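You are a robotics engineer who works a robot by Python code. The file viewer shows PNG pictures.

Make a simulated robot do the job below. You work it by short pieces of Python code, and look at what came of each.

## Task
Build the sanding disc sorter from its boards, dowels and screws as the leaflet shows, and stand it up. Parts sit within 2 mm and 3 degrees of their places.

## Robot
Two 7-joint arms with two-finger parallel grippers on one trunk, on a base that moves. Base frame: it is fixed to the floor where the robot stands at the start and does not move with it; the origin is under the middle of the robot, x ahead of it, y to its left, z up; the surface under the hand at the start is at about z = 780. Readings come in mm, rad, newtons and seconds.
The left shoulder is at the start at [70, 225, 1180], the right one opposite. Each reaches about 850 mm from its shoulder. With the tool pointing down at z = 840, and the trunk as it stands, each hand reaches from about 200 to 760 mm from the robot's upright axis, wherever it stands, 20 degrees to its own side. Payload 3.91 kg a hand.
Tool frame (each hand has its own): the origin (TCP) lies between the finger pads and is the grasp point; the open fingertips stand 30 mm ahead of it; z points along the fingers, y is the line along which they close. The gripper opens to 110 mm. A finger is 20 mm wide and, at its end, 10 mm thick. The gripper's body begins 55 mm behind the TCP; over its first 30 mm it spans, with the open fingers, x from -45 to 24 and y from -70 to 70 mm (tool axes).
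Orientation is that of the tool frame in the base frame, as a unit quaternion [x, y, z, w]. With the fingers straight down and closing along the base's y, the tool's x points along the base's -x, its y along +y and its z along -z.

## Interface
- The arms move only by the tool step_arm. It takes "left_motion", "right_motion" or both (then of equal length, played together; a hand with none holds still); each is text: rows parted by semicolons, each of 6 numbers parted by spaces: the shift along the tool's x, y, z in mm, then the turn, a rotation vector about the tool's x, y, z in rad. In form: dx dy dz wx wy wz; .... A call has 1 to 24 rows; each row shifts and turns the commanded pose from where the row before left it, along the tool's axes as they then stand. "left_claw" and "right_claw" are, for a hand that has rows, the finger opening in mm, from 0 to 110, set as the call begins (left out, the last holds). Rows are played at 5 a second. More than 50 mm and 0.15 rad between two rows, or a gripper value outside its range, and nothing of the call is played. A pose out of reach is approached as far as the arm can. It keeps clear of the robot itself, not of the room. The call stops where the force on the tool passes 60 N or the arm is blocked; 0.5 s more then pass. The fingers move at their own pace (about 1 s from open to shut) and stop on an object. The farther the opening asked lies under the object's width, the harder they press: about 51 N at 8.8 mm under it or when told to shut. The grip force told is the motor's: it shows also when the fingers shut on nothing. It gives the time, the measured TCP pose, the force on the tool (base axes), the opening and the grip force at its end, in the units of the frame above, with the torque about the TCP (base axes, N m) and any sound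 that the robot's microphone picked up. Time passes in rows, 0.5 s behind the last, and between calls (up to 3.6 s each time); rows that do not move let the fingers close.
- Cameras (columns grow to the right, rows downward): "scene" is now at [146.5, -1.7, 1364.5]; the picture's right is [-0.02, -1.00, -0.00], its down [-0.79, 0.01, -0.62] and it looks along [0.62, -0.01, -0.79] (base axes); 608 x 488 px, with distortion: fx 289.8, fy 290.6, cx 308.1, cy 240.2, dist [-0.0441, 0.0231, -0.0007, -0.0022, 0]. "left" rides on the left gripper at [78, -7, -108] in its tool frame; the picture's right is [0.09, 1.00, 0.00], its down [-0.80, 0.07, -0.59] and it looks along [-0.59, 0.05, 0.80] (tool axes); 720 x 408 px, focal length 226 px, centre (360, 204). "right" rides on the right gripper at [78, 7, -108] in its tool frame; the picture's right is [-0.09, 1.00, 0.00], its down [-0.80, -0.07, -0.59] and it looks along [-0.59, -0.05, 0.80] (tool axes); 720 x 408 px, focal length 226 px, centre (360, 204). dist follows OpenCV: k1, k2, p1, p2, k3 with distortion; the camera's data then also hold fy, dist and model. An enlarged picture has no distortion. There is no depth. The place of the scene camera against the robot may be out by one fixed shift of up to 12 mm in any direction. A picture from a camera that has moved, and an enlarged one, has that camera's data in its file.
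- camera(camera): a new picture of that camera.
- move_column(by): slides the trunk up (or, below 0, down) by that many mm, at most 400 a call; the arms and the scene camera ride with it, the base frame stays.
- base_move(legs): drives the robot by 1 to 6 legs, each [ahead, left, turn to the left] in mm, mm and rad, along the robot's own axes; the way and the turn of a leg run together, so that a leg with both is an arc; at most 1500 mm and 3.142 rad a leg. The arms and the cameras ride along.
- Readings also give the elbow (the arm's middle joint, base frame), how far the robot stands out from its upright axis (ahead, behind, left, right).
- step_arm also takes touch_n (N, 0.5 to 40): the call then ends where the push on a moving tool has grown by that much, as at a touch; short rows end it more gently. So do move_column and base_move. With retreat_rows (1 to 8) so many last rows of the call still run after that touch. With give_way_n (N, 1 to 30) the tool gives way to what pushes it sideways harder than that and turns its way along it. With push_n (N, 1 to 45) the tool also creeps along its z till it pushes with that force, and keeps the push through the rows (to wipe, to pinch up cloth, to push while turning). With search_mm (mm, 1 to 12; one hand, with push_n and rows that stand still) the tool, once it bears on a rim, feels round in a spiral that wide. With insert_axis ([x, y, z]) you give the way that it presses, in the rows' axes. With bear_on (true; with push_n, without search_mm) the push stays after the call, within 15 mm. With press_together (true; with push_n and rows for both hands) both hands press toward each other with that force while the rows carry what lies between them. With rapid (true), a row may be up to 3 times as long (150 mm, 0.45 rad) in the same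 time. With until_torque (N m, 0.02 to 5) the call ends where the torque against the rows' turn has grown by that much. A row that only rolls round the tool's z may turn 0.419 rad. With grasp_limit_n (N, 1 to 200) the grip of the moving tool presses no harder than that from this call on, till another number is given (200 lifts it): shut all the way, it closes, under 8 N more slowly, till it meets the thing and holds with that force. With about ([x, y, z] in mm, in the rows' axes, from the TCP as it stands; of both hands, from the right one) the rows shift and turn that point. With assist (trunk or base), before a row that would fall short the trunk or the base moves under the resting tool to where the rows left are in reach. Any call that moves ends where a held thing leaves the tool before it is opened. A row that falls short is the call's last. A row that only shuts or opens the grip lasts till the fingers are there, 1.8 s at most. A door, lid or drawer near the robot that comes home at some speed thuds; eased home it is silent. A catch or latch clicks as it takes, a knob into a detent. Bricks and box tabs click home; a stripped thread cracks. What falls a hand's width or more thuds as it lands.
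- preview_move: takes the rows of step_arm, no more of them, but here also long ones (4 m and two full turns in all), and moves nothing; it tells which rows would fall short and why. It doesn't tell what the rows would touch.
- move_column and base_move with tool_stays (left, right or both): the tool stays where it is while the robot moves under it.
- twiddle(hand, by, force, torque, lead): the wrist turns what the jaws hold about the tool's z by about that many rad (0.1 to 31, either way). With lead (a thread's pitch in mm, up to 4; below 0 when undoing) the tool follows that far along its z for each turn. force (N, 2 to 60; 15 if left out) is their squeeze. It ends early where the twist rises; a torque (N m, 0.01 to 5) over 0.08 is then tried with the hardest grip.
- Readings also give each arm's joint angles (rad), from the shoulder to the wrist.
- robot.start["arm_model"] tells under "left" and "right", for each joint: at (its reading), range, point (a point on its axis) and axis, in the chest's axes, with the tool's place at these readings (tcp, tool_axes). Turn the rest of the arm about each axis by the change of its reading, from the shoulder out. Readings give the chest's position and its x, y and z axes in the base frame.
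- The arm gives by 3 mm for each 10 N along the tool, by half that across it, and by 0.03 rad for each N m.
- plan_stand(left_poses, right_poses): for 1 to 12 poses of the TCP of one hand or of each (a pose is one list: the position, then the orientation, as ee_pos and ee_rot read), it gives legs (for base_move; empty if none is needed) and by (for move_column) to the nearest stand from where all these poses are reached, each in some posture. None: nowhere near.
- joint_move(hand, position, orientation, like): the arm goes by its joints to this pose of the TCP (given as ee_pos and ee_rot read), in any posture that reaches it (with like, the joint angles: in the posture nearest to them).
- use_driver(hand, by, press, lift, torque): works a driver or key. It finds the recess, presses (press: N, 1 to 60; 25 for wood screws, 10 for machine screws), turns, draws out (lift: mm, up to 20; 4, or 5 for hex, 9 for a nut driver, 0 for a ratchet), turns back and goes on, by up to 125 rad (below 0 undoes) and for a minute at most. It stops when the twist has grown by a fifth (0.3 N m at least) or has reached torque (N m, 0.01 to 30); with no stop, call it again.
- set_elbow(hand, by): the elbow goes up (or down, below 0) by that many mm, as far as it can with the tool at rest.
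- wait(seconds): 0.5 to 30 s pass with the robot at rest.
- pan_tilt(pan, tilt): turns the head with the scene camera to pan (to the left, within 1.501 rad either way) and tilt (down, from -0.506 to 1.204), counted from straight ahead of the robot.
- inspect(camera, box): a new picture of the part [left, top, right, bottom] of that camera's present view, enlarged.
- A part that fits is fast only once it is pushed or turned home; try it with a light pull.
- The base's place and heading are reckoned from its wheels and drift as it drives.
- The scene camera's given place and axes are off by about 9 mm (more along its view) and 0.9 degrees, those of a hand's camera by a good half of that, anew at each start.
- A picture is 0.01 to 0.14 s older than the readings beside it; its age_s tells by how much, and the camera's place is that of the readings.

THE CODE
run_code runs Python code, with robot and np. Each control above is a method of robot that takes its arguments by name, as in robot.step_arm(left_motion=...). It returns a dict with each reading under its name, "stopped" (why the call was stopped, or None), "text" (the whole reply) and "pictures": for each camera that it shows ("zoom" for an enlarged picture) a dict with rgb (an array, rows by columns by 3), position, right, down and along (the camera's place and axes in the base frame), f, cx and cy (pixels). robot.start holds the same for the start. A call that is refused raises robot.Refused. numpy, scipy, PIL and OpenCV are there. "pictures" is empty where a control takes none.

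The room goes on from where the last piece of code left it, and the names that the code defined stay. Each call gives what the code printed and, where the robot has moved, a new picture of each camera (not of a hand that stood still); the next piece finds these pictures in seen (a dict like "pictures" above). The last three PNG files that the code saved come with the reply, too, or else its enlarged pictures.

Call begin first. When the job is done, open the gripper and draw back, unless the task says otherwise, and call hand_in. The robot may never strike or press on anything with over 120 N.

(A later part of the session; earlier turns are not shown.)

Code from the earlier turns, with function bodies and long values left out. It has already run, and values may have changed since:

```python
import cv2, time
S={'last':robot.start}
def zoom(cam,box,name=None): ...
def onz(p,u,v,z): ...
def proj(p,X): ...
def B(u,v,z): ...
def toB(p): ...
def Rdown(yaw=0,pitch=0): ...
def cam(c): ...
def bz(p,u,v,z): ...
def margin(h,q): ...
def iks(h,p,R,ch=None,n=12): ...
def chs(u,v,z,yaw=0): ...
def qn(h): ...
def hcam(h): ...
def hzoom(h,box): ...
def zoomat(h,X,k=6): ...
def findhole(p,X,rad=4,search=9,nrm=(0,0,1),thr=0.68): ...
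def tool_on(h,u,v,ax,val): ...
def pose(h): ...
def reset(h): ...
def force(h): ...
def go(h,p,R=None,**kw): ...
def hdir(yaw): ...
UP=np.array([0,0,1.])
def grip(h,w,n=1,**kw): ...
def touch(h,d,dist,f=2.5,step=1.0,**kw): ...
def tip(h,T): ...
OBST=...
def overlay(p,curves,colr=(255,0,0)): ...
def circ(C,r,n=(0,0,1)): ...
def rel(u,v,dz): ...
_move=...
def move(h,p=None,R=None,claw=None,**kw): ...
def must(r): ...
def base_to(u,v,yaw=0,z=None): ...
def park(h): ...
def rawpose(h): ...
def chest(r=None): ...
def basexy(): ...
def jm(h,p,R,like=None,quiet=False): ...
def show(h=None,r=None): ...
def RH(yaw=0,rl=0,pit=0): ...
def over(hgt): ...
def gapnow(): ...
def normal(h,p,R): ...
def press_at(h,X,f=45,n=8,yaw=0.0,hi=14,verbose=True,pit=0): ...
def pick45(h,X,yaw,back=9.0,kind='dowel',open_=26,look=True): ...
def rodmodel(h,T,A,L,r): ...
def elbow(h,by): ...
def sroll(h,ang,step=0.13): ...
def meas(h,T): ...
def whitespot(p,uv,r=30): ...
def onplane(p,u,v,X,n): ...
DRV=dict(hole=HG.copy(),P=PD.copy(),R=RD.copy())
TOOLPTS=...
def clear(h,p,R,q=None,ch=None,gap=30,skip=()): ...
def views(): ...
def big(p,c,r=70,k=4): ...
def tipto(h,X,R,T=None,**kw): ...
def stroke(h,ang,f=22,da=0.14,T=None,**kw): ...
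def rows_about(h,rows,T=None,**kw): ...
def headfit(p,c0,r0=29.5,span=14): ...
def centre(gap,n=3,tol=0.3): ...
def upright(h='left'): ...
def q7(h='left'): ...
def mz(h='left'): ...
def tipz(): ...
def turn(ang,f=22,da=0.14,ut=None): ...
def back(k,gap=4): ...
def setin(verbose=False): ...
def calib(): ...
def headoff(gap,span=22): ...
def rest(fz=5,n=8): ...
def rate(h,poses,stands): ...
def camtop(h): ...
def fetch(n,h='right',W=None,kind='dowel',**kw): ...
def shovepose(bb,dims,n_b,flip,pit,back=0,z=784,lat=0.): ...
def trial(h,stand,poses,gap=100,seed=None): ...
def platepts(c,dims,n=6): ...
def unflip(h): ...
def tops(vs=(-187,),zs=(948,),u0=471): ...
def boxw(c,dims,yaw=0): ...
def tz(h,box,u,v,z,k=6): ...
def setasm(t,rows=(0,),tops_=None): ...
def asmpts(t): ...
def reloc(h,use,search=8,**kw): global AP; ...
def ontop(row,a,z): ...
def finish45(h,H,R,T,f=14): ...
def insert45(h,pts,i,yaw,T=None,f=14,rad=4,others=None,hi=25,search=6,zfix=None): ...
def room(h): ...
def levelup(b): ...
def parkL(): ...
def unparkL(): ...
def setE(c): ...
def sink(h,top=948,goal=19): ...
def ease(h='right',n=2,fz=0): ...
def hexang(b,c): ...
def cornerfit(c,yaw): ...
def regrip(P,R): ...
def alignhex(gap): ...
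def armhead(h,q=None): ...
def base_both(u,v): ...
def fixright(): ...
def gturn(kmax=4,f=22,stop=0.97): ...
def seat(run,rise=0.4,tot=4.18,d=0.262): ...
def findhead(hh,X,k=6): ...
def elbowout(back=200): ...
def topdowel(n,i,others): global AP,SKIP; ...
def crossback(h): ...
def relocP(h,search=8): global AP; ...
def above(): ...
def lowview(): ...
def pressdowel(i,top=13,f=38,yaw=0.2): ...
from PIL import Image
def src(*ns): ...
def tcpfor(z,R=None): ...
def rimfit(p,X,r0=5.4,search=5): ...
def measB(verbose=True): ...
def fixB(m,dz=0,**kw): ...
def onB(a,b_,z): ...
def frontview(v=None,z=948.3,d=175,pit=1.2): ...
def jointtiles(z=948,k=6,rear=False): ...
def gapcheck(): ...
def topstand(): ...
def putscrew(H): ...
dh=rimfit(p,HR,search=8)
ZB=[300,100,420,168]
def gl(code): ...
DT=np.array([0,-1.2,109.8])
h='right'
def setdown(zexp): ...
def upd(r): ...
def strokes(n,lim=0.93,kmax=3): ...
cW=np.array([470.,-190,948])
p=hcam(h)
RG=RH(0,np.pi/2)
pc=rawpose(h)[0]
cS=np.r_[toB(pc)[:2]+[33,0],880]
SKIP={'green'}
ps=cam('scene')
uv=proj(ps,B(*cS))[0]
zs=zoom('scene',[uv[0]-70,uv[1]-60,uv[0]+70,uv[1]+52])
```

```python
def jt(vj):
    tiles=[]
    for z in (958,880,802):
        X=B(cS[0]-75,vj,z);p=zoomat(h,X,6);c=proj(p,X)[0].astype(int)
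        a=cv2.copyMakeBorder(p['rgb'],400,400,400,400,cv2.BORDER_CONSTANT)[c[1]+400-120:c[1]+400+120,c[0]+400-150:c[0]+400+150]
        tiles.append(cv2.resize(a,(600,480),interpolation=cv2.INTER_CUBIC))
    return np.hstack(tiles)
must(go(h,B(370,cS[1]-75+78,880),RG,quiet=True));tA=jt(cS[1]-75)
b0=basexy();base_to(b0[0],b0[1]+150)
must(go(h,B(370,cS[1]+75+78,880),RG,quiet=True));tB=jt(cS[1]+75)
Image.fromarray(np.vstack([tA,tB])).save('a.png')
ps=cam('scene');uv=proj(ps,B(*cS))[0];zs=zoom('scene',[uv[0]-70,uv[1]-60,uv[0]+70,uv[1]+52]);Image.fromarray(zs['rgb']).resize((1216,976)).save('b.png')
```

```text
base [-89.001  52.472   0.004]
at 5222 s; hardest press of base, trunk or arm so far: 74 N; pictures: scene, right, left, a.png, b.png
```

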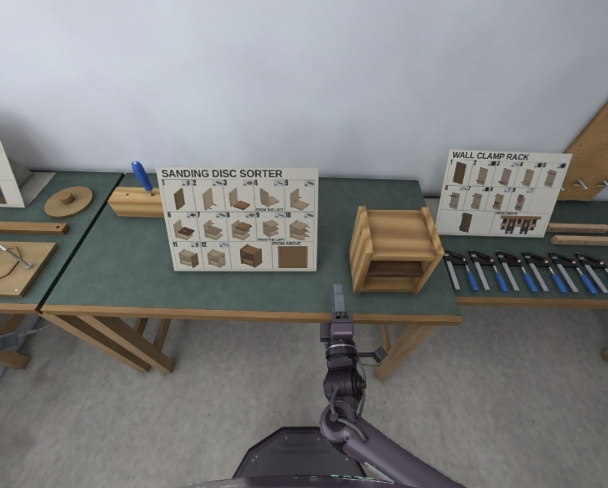

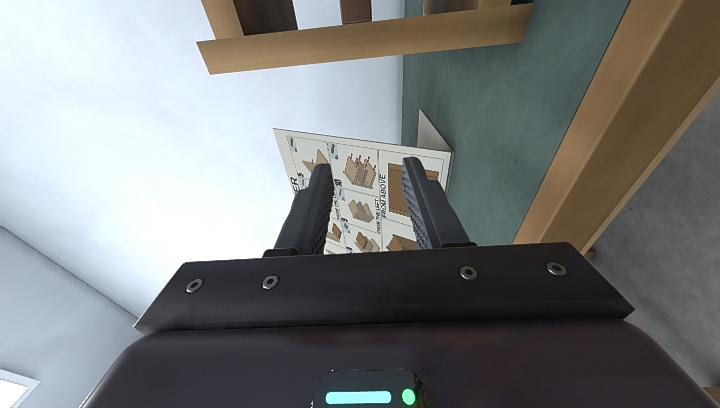

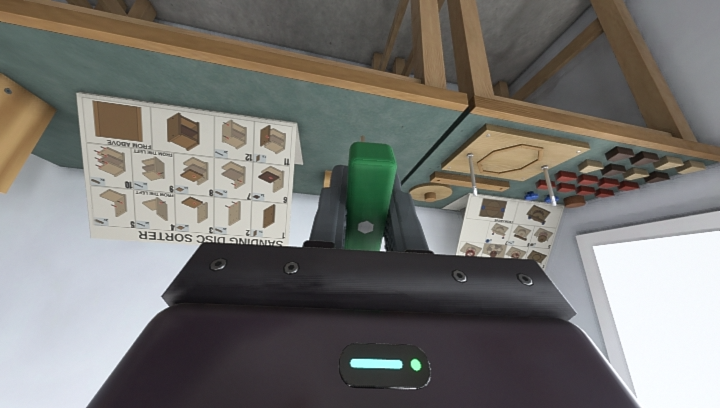

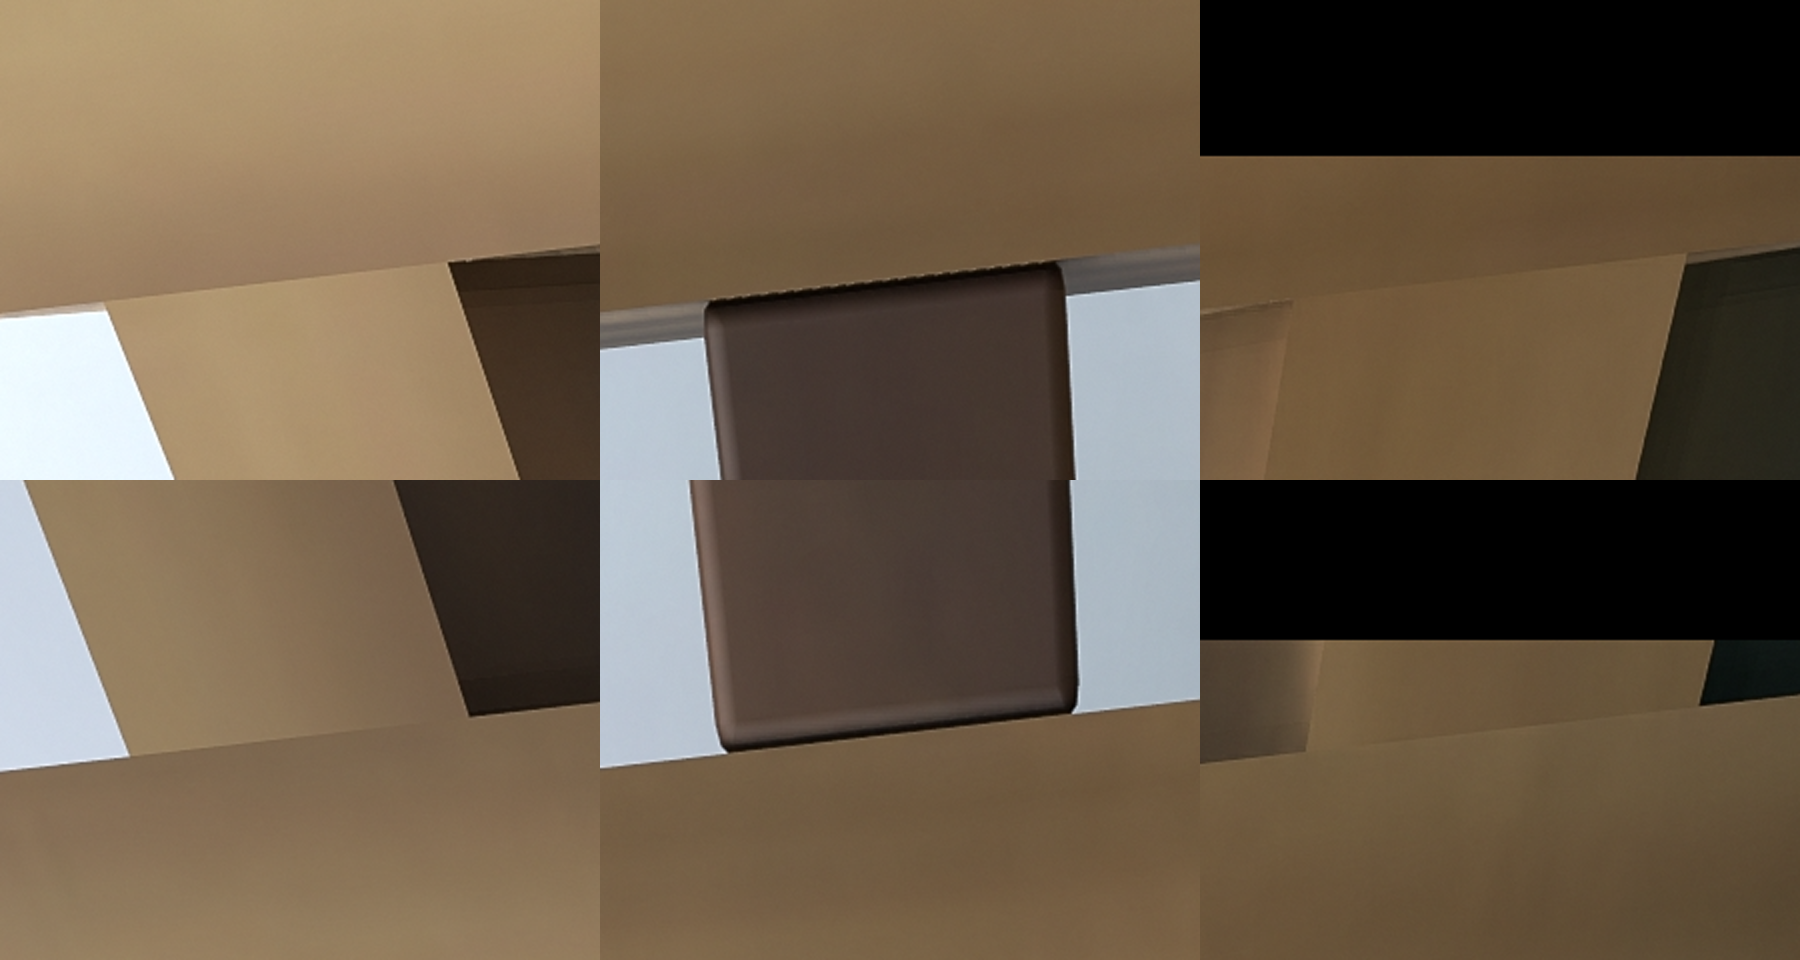

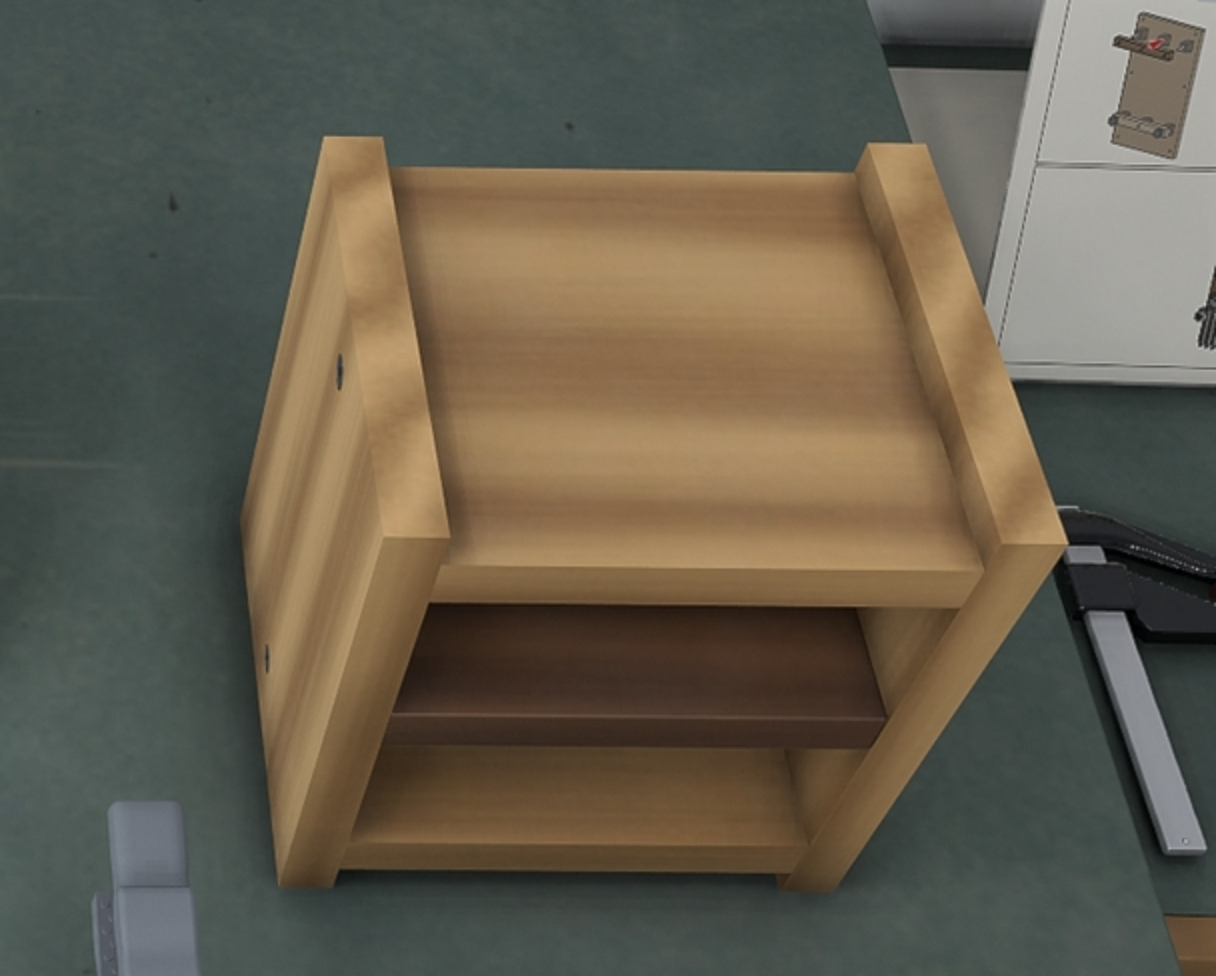

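```python
must(move(h,B(370,-60,1040),RG,quiet=True))
base_to(-310,-150)
jm('right',rel(500,-230,-280),Rdown(0.4,0.7),like=[0.8,0.9,-1.1,2.0,-0.7,-0.5,1.5],quiet=True);print(qn('right'))
base_to(-140,-200)
must(go(h,B(430,-430,1000),Rdown(0.9,0.6),claw=100,quiet=True));room(h)
ims=[zoomat(h,B(cS[0],cS[1]-93,z),6)['rgb'][::-1,::-1] for z in (958,802)]
Image.fromarray(np.hstack(ims)).save('a.png')
```

```text
base [-311.11  -153.465   -0.002]
[ 0.599  1.265 -0.771  2.135 -0.84  -0.449  1.648]
base [-139.679 -199.896   -0.003]
  room {} [ 0.799  0.951 -0.892  1.536 -1.028 -0.103  0.962] [  43. -658. 1227.]
at 5235 s; hardest press of base, trunk or arm so far: 74 N; pictures: scene, right, left, a.png
```

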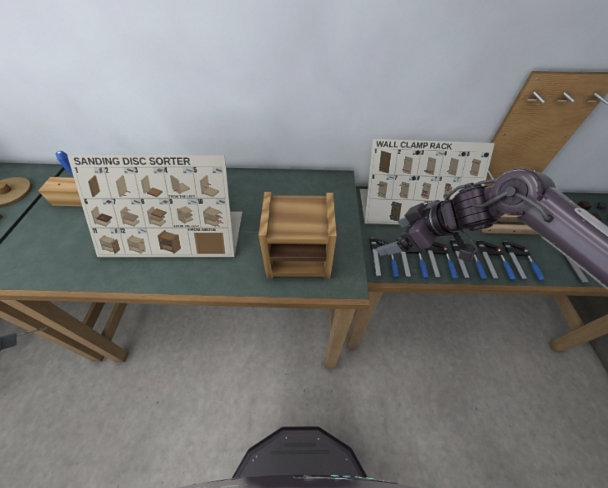

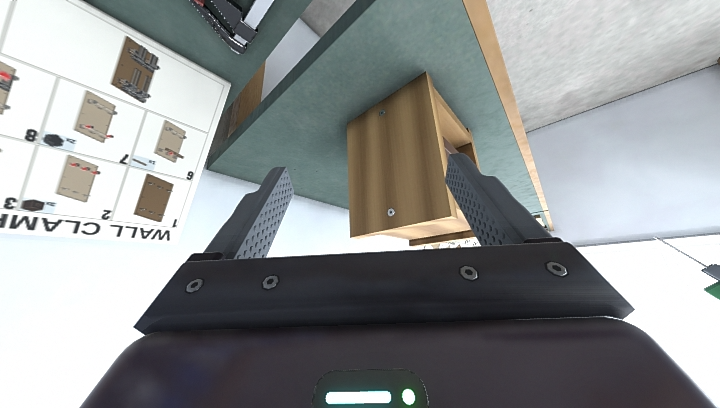

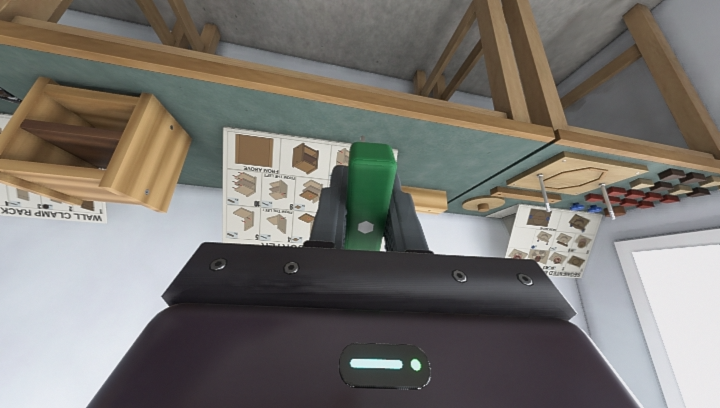

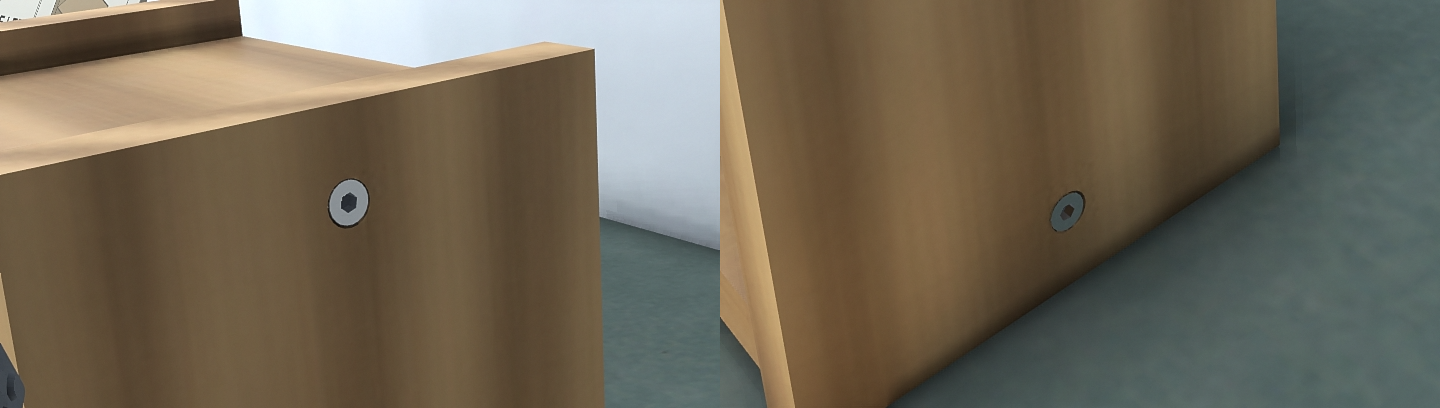

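```python
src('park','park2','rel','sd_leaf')
print({k:(np.round(toB(v),1) if isinstance(v,np.ndarray) and v.shape==(3,) else type(v)) for k,v in DRV.items()} if isinstance(DRV,dict) else DRV)
Hh=B(755.3,647.2,850.5);Rv=Rdown(0,0)
for st in [(170,230,1330),(200,330,1330),(230,380,1340),(170,400,1340),(200,280,1360)]:
    ch=chs(*st);out=[]
    for z in (1000,962,900):
        P=np.r_[Hh[:2],z];qs=iks('left',P,Rv,ch,8)
        out.append([(round(margin('left',x),2),x.round(1).tolist(),clear('left',P,Rv,x,ch,gap=21,skip={'green','block','bench'})) for x in qs[:1]])
    print(st,out)
print(TOOLPTS['left'].min(0),TOOLPTS['left'].max(0))
```

```text
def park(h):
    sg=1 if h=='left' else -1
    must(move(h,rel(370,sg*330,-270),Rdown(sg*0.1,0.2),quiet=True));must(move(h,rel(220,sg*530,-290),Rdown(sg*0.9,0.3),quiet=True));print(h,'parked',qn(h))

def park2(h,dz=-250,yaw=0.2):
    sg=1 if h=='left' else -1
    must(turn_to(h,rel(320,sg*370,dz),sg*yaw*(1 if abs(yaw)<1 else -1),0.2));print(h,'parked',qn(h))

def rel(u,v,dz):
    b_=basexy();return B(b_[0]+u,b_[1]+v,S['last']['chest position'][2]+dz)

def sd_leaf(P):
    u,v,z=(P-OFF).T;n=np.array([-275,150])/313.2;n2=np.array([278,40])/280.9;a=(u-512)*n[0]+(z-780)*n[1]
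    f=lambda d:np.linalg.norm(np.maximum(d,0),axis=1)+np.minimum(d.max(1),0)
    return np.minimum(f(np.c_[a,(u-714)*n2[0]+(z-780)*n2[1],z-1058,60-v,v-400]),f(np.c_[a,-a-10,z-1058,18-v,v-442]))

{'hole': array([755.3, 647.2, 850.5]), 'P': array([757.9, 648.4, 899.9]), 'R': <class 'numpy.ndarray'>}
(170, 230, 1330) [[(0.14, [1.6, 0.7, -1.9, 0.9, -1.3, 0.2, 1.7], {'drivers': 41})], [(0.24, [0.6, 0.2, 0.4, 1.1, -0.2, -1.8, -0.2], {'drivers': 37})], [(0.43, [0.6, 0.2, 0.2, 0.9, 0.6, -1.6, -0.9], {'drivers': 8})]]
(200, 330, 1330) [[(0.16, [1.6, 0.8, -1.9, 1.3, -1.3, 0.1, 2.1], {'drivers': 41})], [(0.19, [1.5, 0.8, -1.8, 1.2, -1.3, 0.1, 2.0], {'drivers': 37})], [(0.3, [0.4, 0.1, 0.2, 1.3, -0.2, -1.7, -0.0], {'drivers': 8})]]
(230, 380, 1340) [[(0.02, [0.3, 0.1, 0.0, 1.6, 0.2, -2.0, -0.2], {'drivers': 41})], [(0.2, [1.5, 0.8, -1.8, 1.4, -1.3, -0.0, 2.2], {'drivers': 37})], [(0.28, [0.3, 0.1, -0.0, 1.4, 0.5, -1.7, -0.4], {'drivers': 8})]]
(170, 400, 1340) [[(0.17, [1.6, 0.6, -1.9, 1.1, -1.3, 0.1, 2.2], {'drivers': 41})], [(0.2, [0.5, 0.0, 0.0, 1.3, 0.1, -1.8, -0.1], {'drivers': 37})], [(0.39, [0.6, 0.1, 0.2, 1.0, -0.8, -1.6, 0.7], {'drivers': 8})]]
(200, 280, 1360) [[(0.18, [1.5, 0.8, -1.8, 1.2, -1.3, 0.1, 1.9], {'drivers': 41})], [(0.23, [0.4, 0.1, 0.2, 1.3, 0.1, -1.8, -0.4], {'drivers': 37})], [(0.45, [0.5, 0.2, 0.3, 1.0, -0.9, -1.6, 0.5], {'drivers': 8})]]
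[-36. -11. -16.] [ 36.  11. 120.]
at 5235 s; hardest press of base, trunk or arm so far: 74 N; pictures: none, as the robot has not moved
```

```python
must(move(h,rel(480,-300,-270),Rdown(0.3,0.5),claw=60,quiet=True))
base_to(-140,300)
park('right')
must(move(h,rel(150,-560,-260),Rdown(-1.0,0.3),quiet=True));print(qn(h))
must(move('left',rel(350,290,-275),Rdown(-0.6,0.6),quiet=True))
dz=S['last']['left_elbow'][2]-chest()[0][2]
if qn('left')[1]>1.57 and abs(dz+8)>18: elbow('left',float(-8-dz))
must(move('left',rel(440,270,-275),Rdown(-0.6,0.6),quiet=True))
must(move('left',rel(540,290,-270),Rdown(-0.3,0.3),quiet=True));print(qn('left'))
base_to(160,330)
print(toB(pose('left')[0]).round(),toB(pose('right')[0]).round(),chest()[0][2]);room('left');room('right')
```

```text
base [-139.43   297.346   -0.013]
right parked [ 0.757  2.285 -1.356  2.285 -0.75  -0.143  2.552]
[ 0.798  2.55  -1.489  2.309 -0.665 -0.016  2.438]
left [ 1.723  1.972 -1.97   2.468 -0.855 -0.143  1.354]
[ 1.796  1.072 -1.92   1.772 -1.124 -0.047  1.976]
base [164.664 330.429  -0.003]
[ 699.  624. 1082.] [ 315. -229. 1088.] 1354.0
  room {'drivers': 33} [ 1.794  1.07  -1.92   1.77  -1.122 -0.047  1.974] [ 401.  800. 1385.]
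  room {} [ 0.805  2.545 -1.503  2.307 -0.66  -0.026  2.431] [  50.  -79. 1514.]
at 5254 s; hardest press of base, trunk or arm so far: 74 N; pictures: scene, right, left
```

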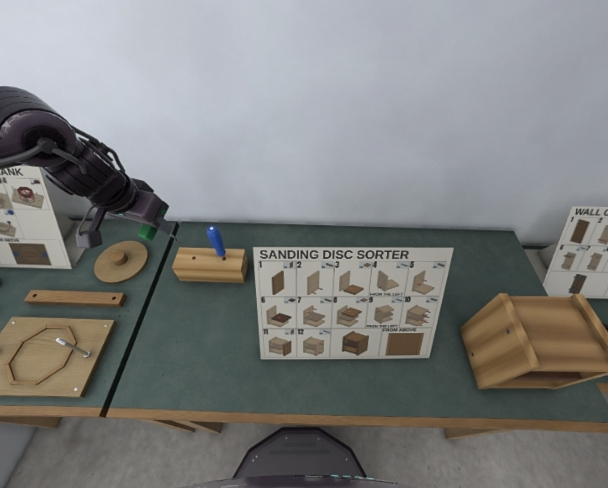

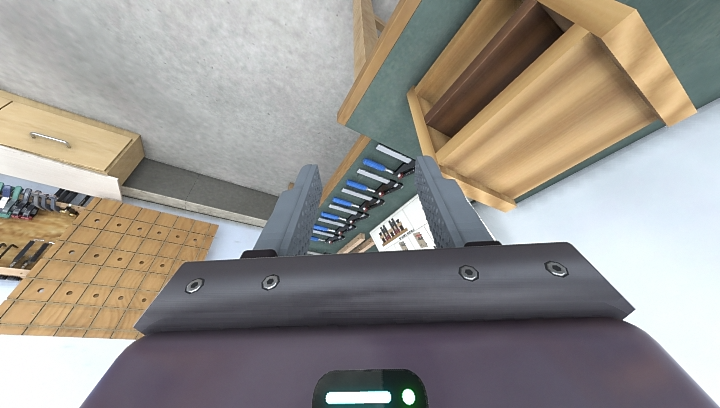

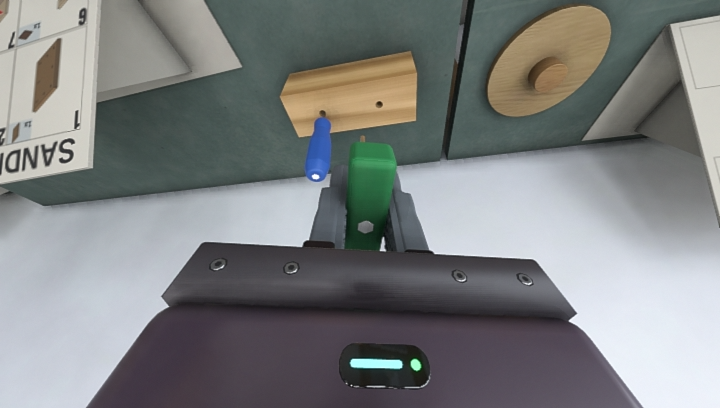

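```python
h='left'
p=zoomat(h,Hh,4);dh=findhole(p,Hh,rad=5,search=18);print(toB(dh['X']).round(1),dh['r'])
Hh=dh['X'].copy();Rv=Rdown(0,0)
must(tipto(h,Hh+UP*110,Rdown(-0.1,0.05),quiet=True))
must(go(h,Hh+UP*35-Rv@DT,Rv,quiet=True));room(h)
p=zoomat(h,Hh,6);dh=findhole(p,Hh,rad=5,search=9);print(toB(dh['X']).round(1),dh['r'])
Image.fromarray(overlay(p,[circ(dh['X'],dh['r']),circ(tip(h,DT),2.3)])).save('a.png')
pp=hcam(h);print('blue top',bz(pp,*proj(pp,B(754,562,977))[0],977).round());Image.fromarray(overlay(pp,[circ(B(754,562,977),15)])).resize((1440,816)).save('b.png')
```

```text
Traceback (most recent call last):
  File "code326", line 2, in <module>
    p=zoomat(h,Hh,4);dh=findhole(p,Hh,rad=5,search=18);print(toB(dh['X']).round(1),dh['r'])
                                                                 ~~^^^^^
TypeError: 'NoneType' object is not subscriptable
at 5254 s; hardest press of base, trunk or arm so far: 74 N; pictures: 5589_zoom.png
```

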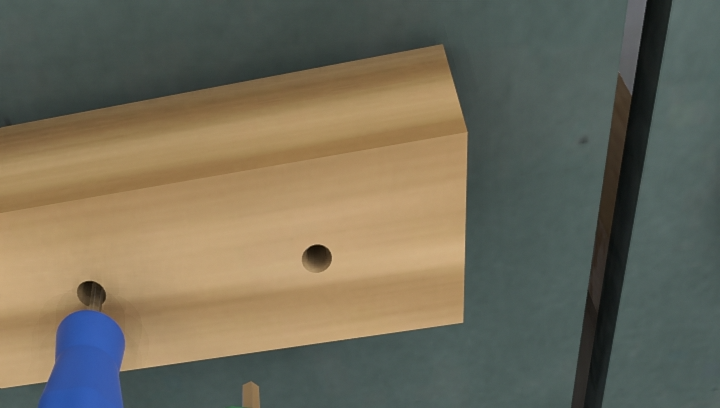

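```python
Hn=onz(p,317,258.5,850.5);Hb=onz(p,91,294,850.5);print(toB(Hn).round(1),toB(Hb).round(1))
sh=toB(Hn-Hh);sh[2]=0
for k in ('block','drivers'): OBST[k]=(np.array(OBST[k][0])+sh,np.array(OBST[k][1])+sh)
dd=toB(Hn-Hb);yb=-np.arctan2(dd[0],dd[1]);print('block yaw',yb,np.linalg.norm(dd))
Hh=Hn.copy();Rv=Rdown(yb*0.5,0)
must(tipto(h,Hh+UP*110,Rdown(-0.1,0.05),quiet=True))
must(go(h,Hh+UP*35-Rv@DT,Rv,quiet=True));room(h)
p=zoomat(h,Hh,6);dh=rimfit(p,Hh,r0=5,search=6);print(toB(dh['X']).round(1),dh['r'],dh['res'],dh['n'])
Image.fromarray(overlay(p,[circ(dh['X'],dh['r']),circ(tip(h,DT),2.3)])).save('a.png')
pp=hcam(h);Image.fromarray(overlay(pp,[circ(Hb+UP*115,15)])).resize((1440,816)).save('b.png')
```

```text
[772.2 629.6 850.5] [769.4 544.4 850.5]
block yaw -0.03331990539268865 85.21438947050163
  room {'block': 23, 'drivers': 42} [ 1.613  0.539 -2.035  0.97  -1.215  0.276  2.025] [ 507.  685. 1348.]
[773.1 630.7 850.5] 4.744471051593867 0.05585198119977619 60
at 5257 s; hardest press of base, trunk or arm so far: 74 N; pictures: scene, left, a.png, b.png
```

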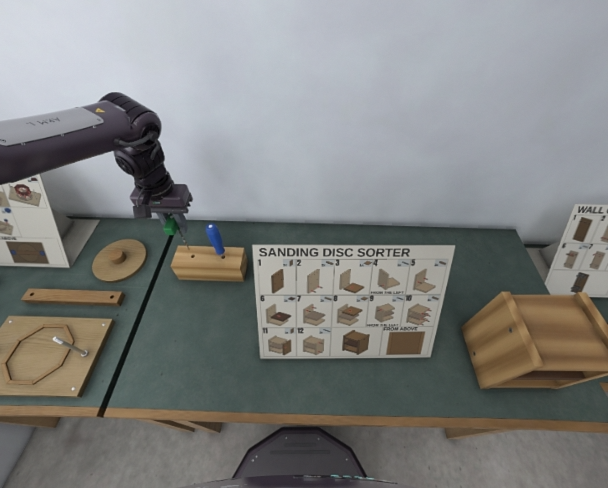

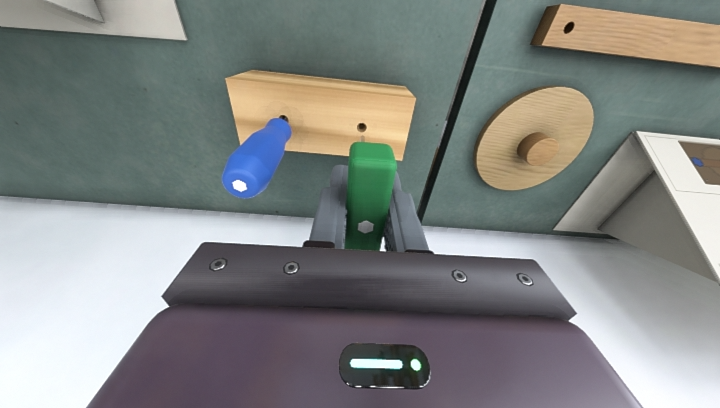

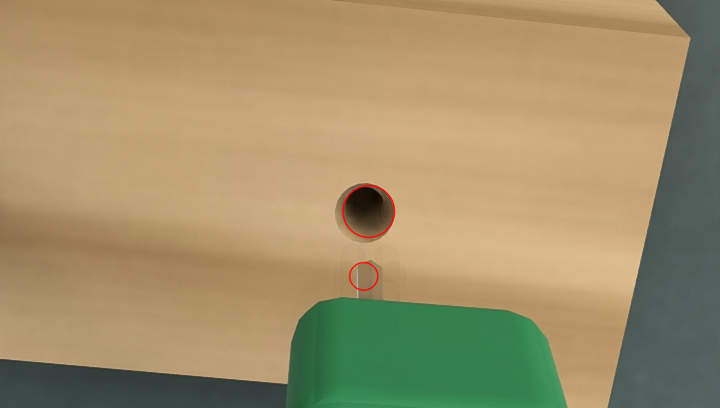

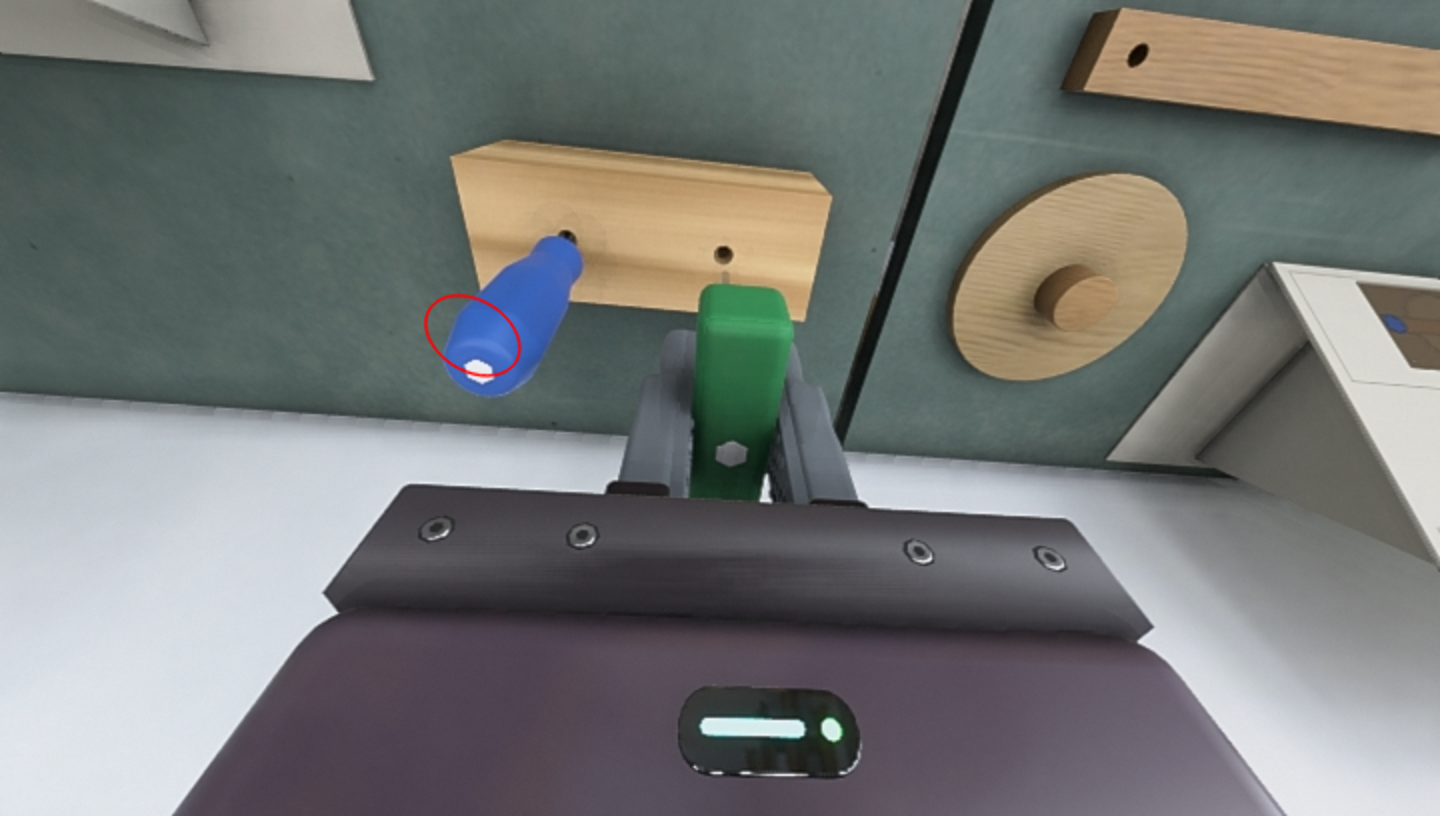

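```python
Hh=onz(p,365,212.5,850.5);DT=np.array([0.5,-0.2,109.9]);SKIP={'green','block','bench'}
must(move(h,Hh+UP*6-Rv@DT,Rv,step=10,quiet=True,tail=2))
p=hzoom(h,ZB);Image.fromarray(p['rgb']).save('a.png')
r=touch(h,-UP,30,f=3,step=1.5);print(bool(r['stopped']),toB(meas(h,DT)).round(1),force(h).round(1));room(h)
Image.fromarray(hcam(h)['rgb']).save('b.png')
```

```text
False [772.6 630.1 825.2] [-0.2  0.6 -0.9]
  room {'drivers': 13} [ 1.478  0.463 -2.059  0.824 -1.11   0.286  2.009] [ 517.  663. 1311.]
at 5263 s; hardest press of base, trunk or arm so far: 74 N; pictures: scene, left, a.png, b.png
```

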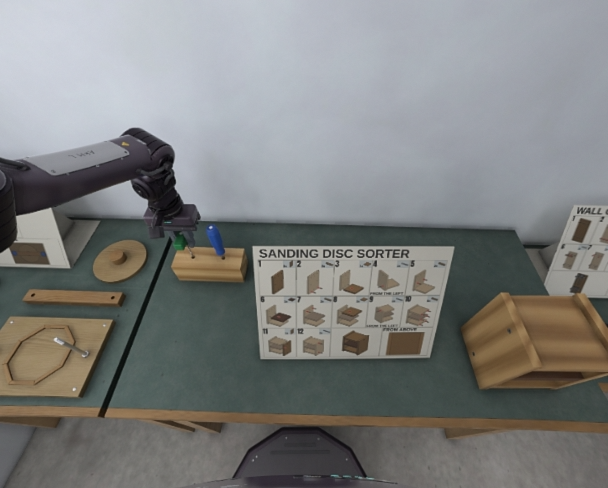

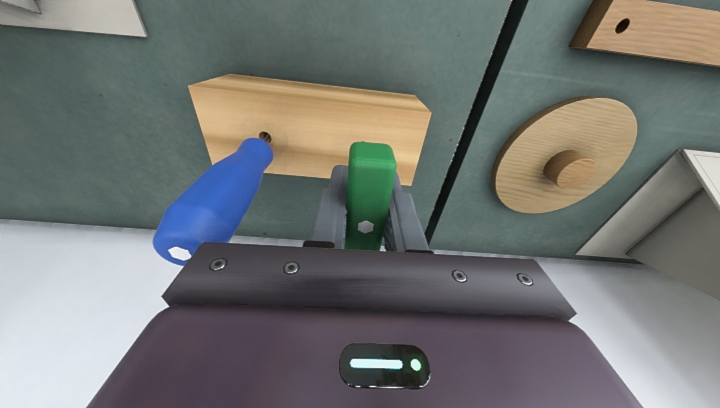

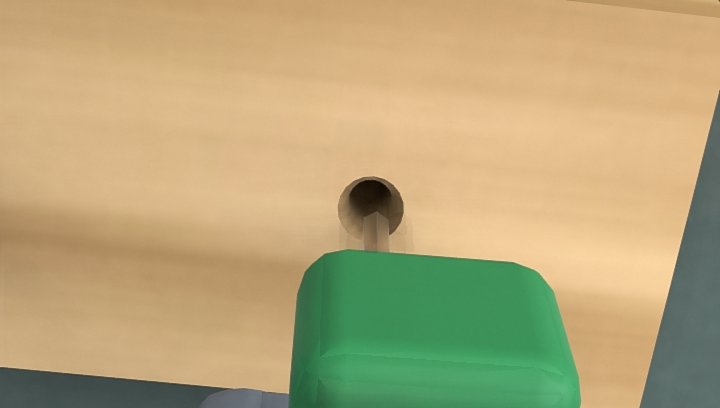

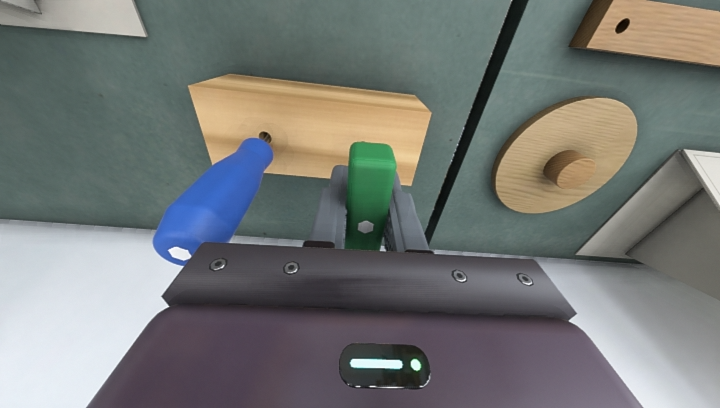

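```python
pp=hcam(h);t,R=pose(h)
top=R.T@(onz(pp,180,254,977)-t);print('blue top in tool',top.round(1),' body corner',tool_on(h,203,243,2,-55).round(1),tool_on(h,163,298,2,-72).round(1))
edge=R.T@(onz(pp,232,232,950)-t);print('handle edge',edge.round(1))
if top[1]+16<-60:
    r=touch(h,-UP,24,f=2.5,step=1.2);print(bool(r['stopped']),toB(meas(h,DT)).round(1),force(h).round(1))
    if not r['stopped']:
        r=touch(h,-UP,18,f=2.5,step=0.8);print(bool(r['stopped']),toB(meas(h,DT)).round(1),force(h).round(1))
show(h)
```

```text
blue top in tool [ -1.8 -80.8 -41.2]  body corner [ 21.4 -56.3 -55. ] [ 17.3 -59.2 -72. ]
handle edge [-14.  -73.9 -14.2]
False [772.4 629.5 801.2] [-0.9 -0.9 -1. ]
True [773.6 630.6 787.5] [0.1 0.  0.1]
left p [774.3 630.6 897.4] z [-0.002  0.002 -1.   ] y [0.011 1.    0.002] F [0.1 0.  0.1] M [0.01 0.03 0.  ] gap 20.7 51.5
at 5272 s; hardest press of base, trunk or arm so far: 74 N; pictures: scene, left
```

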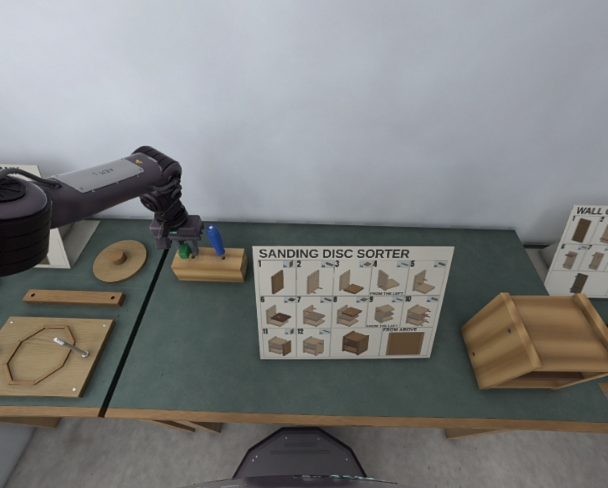

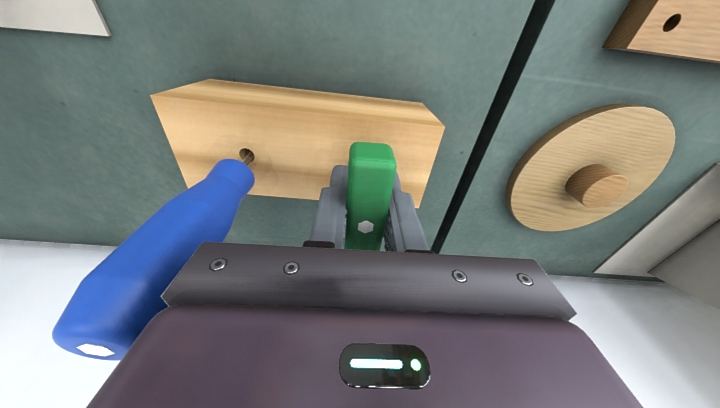

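```python
grip(h,34,3);grip(h,50,3);reset(h);show(h)
TOOLPTS['left']=np.zeros((0,3))
Image.fromarray(hcam(h)['rgb']).save('a.png')
must(_move(h,pose(h)[0]+UP*60,step=8,touch_n=4,quiet=True));show(h)
must(_move(h,pose(h)[0]+UP*70,step=20,quiet=True,tail=3));show(h)
ps=cam('scene');uv=proj(ps,Hh+UP*30)[0];zs=zoom('scene',[uv[0]-50,uv[1]-55,uv[0]+70,uv[1]+41]);Image.fromarray(zs['rgb']).resize((1216,976)).save('b.png')
```

```text
left p [774.  630.5 897.2] z [-0.004  0.004 -1.   ] y [0.011 1.    0.004] F [ 0.9 -0.2 -0.1] M [ 0.   -0.01 -0.01] gap 49.8 0.1
left p [772.7 631.3 958.6] z [-0.004  0.004 -1.   ] y [0.011 1.    0.004] F [0.8 0.1 0.3] M [-0.03 -0.01  0.04] gap 49.8 0.1
left p [ 774.3  631.  1027.8] z [-0.004  0.004 -1.   ] y [0.011 1.    0.004] F [-0.3  0.1 -0.5] M [-0.03 -0.02  0.  ] gap 49.8 0.0
at 5278 s; hardest press of base, trunk or arm so far: 74 N; pictures: scene, left, a.png, b.png
```

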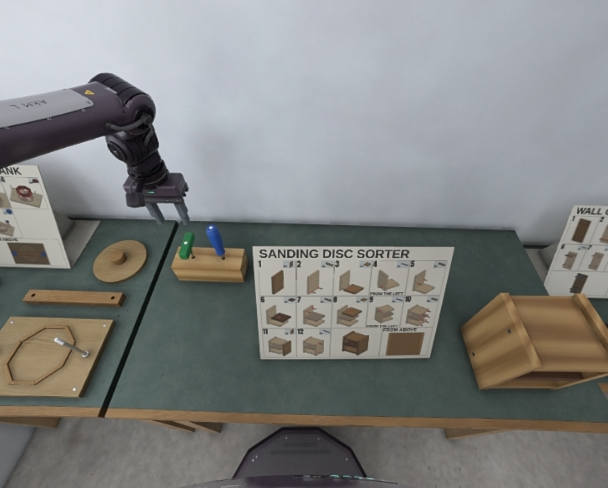

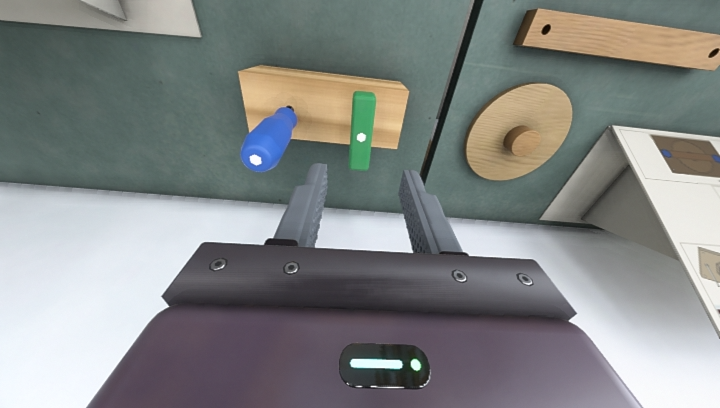

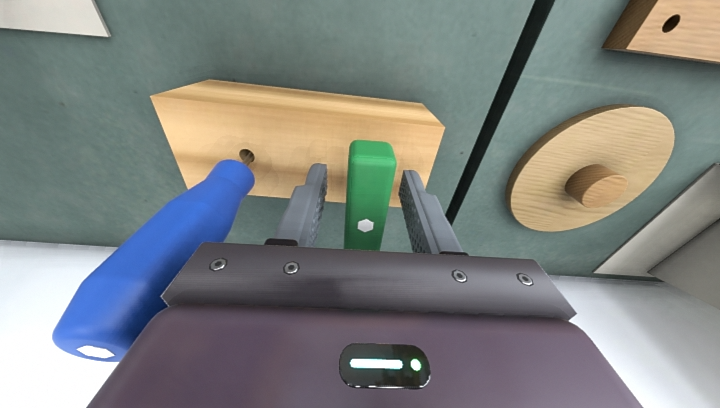

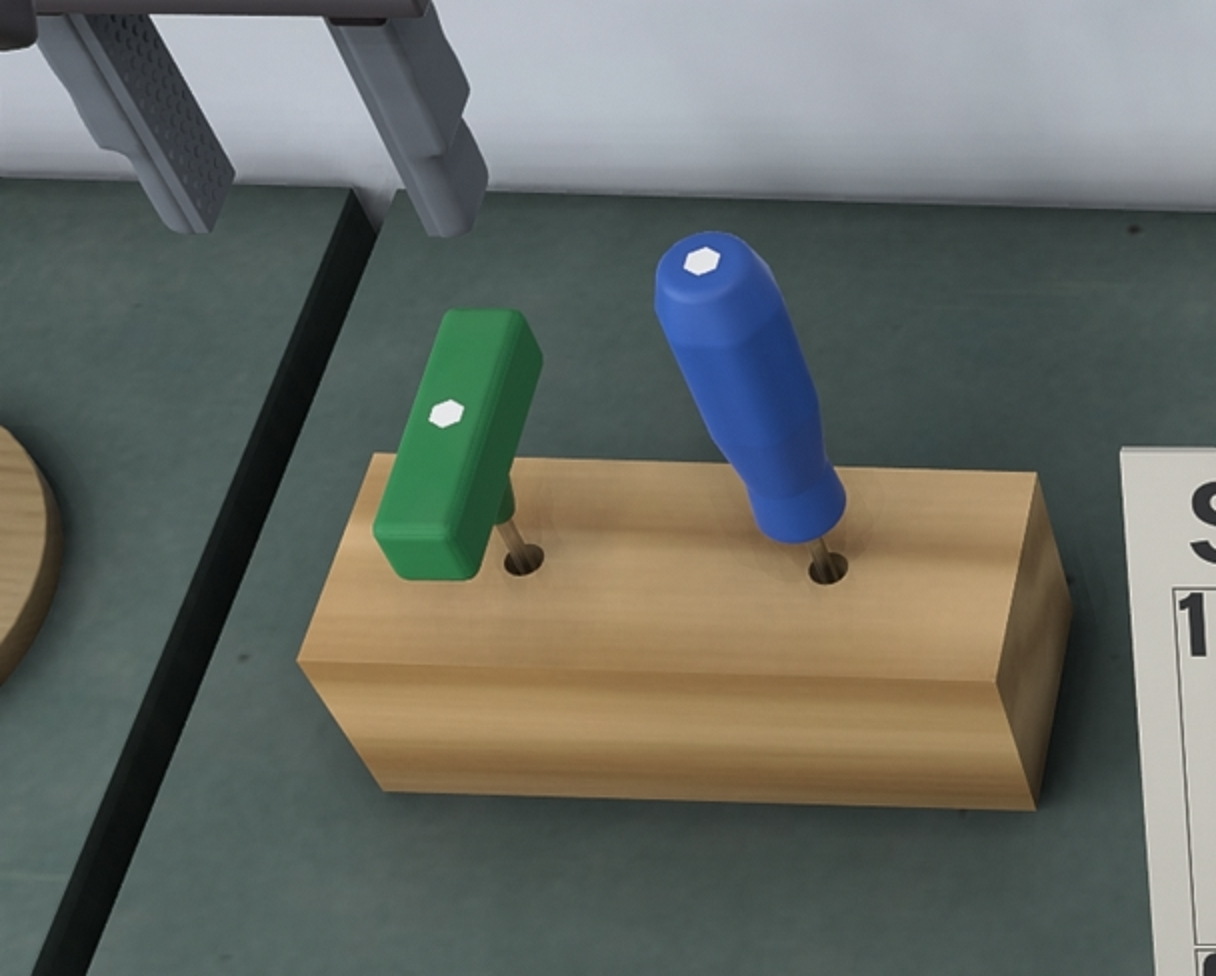

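```python
SKIP={'green'}
must(move('left',B(700,640,1090),Rdown(-0.2,0.3),claw=90,quiet=True))
base_to(-220,330)
base_to(-220,120)
grip('right',90,2)
r=upd(robot.wait(seconds=3));print(r['text'])
ps=cam('scene');uv=proj(ps,B(*cS))[0];zs=zoom('scene',[uv[0]-60,uv[1]-52,uv[0]+60,uv[1]+44]);Image.fromarray(zs['rgb']).resize((1216,976)).save('b.png')
Image.fromarray(np.hstack([robot.start['pictures']['scene']['rgb'],ps['rgb']])).resize((1824,732)).save('a.png')
```

```text
base [-218.881  331.078   -0.003]
base [-217.415  119.484   -0.002]
t: 5289.7
left_ee_pos: [394.9, 356.7, 1088.9]
left_ee_rot: [0.203, 0.968, -0.033, 0.147]
left_contact_force: [-0.3, 0.4, 0.0]
left_mean force: [-0.03, -0.21, -0.06]
left_moment: [-0.04, 0.01, 0.0]
left_finger_gap: 89.9
left_finger_force: 0.1
left_joint angles: [1.813, 1.105, -1.89, 1.77, -1.173, -0.047, 2.03]
left_elbow: [120.2, 595.0, 1376.4]
right_ee_pos: [-165.6, -411.5, 1087.7]
right_ee_rot: [0.558, 0.816, -0.083, 0.125]
right_contact_force: [0.4, -0.4, -0.3]
right_mean force: [-0.13, 0.11, -0.06]
right_moment: [-0.01, -0.02, 0.01]
right_finger_gap: 89.7
right_finger_force: 0.0
right_joint angles: [0.819, 2.566, -1.482, 2.311, -0.689, -0.005, 2.429]
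right_elbow: [-383.6, -202.8, 1510.2]
trunk travel left (down, up): [-841.0, 99.0]
robot x, y, heading: [-195.8, 167.7, -0.215]
stands out: [564.0, 265.0, 557.0, 605.0]
chest position: [-192.8, 167.2, 1344.9]
chest axes: [[0.9769, -0.2135, -0.0021], [0.2135, 0.977, 0.0003], [0.002, -0.0008, 1.0]]
head pan, tilt: [-0.002, 0.899]
hardest press of base, trunk or arm so far: 74 N
stops so far: 4, the hardest at 89 N
at 5290 s; hardest press of base, trunk or arm so far: 74 N; pictures: scene, right, left, b.png, a.png
```

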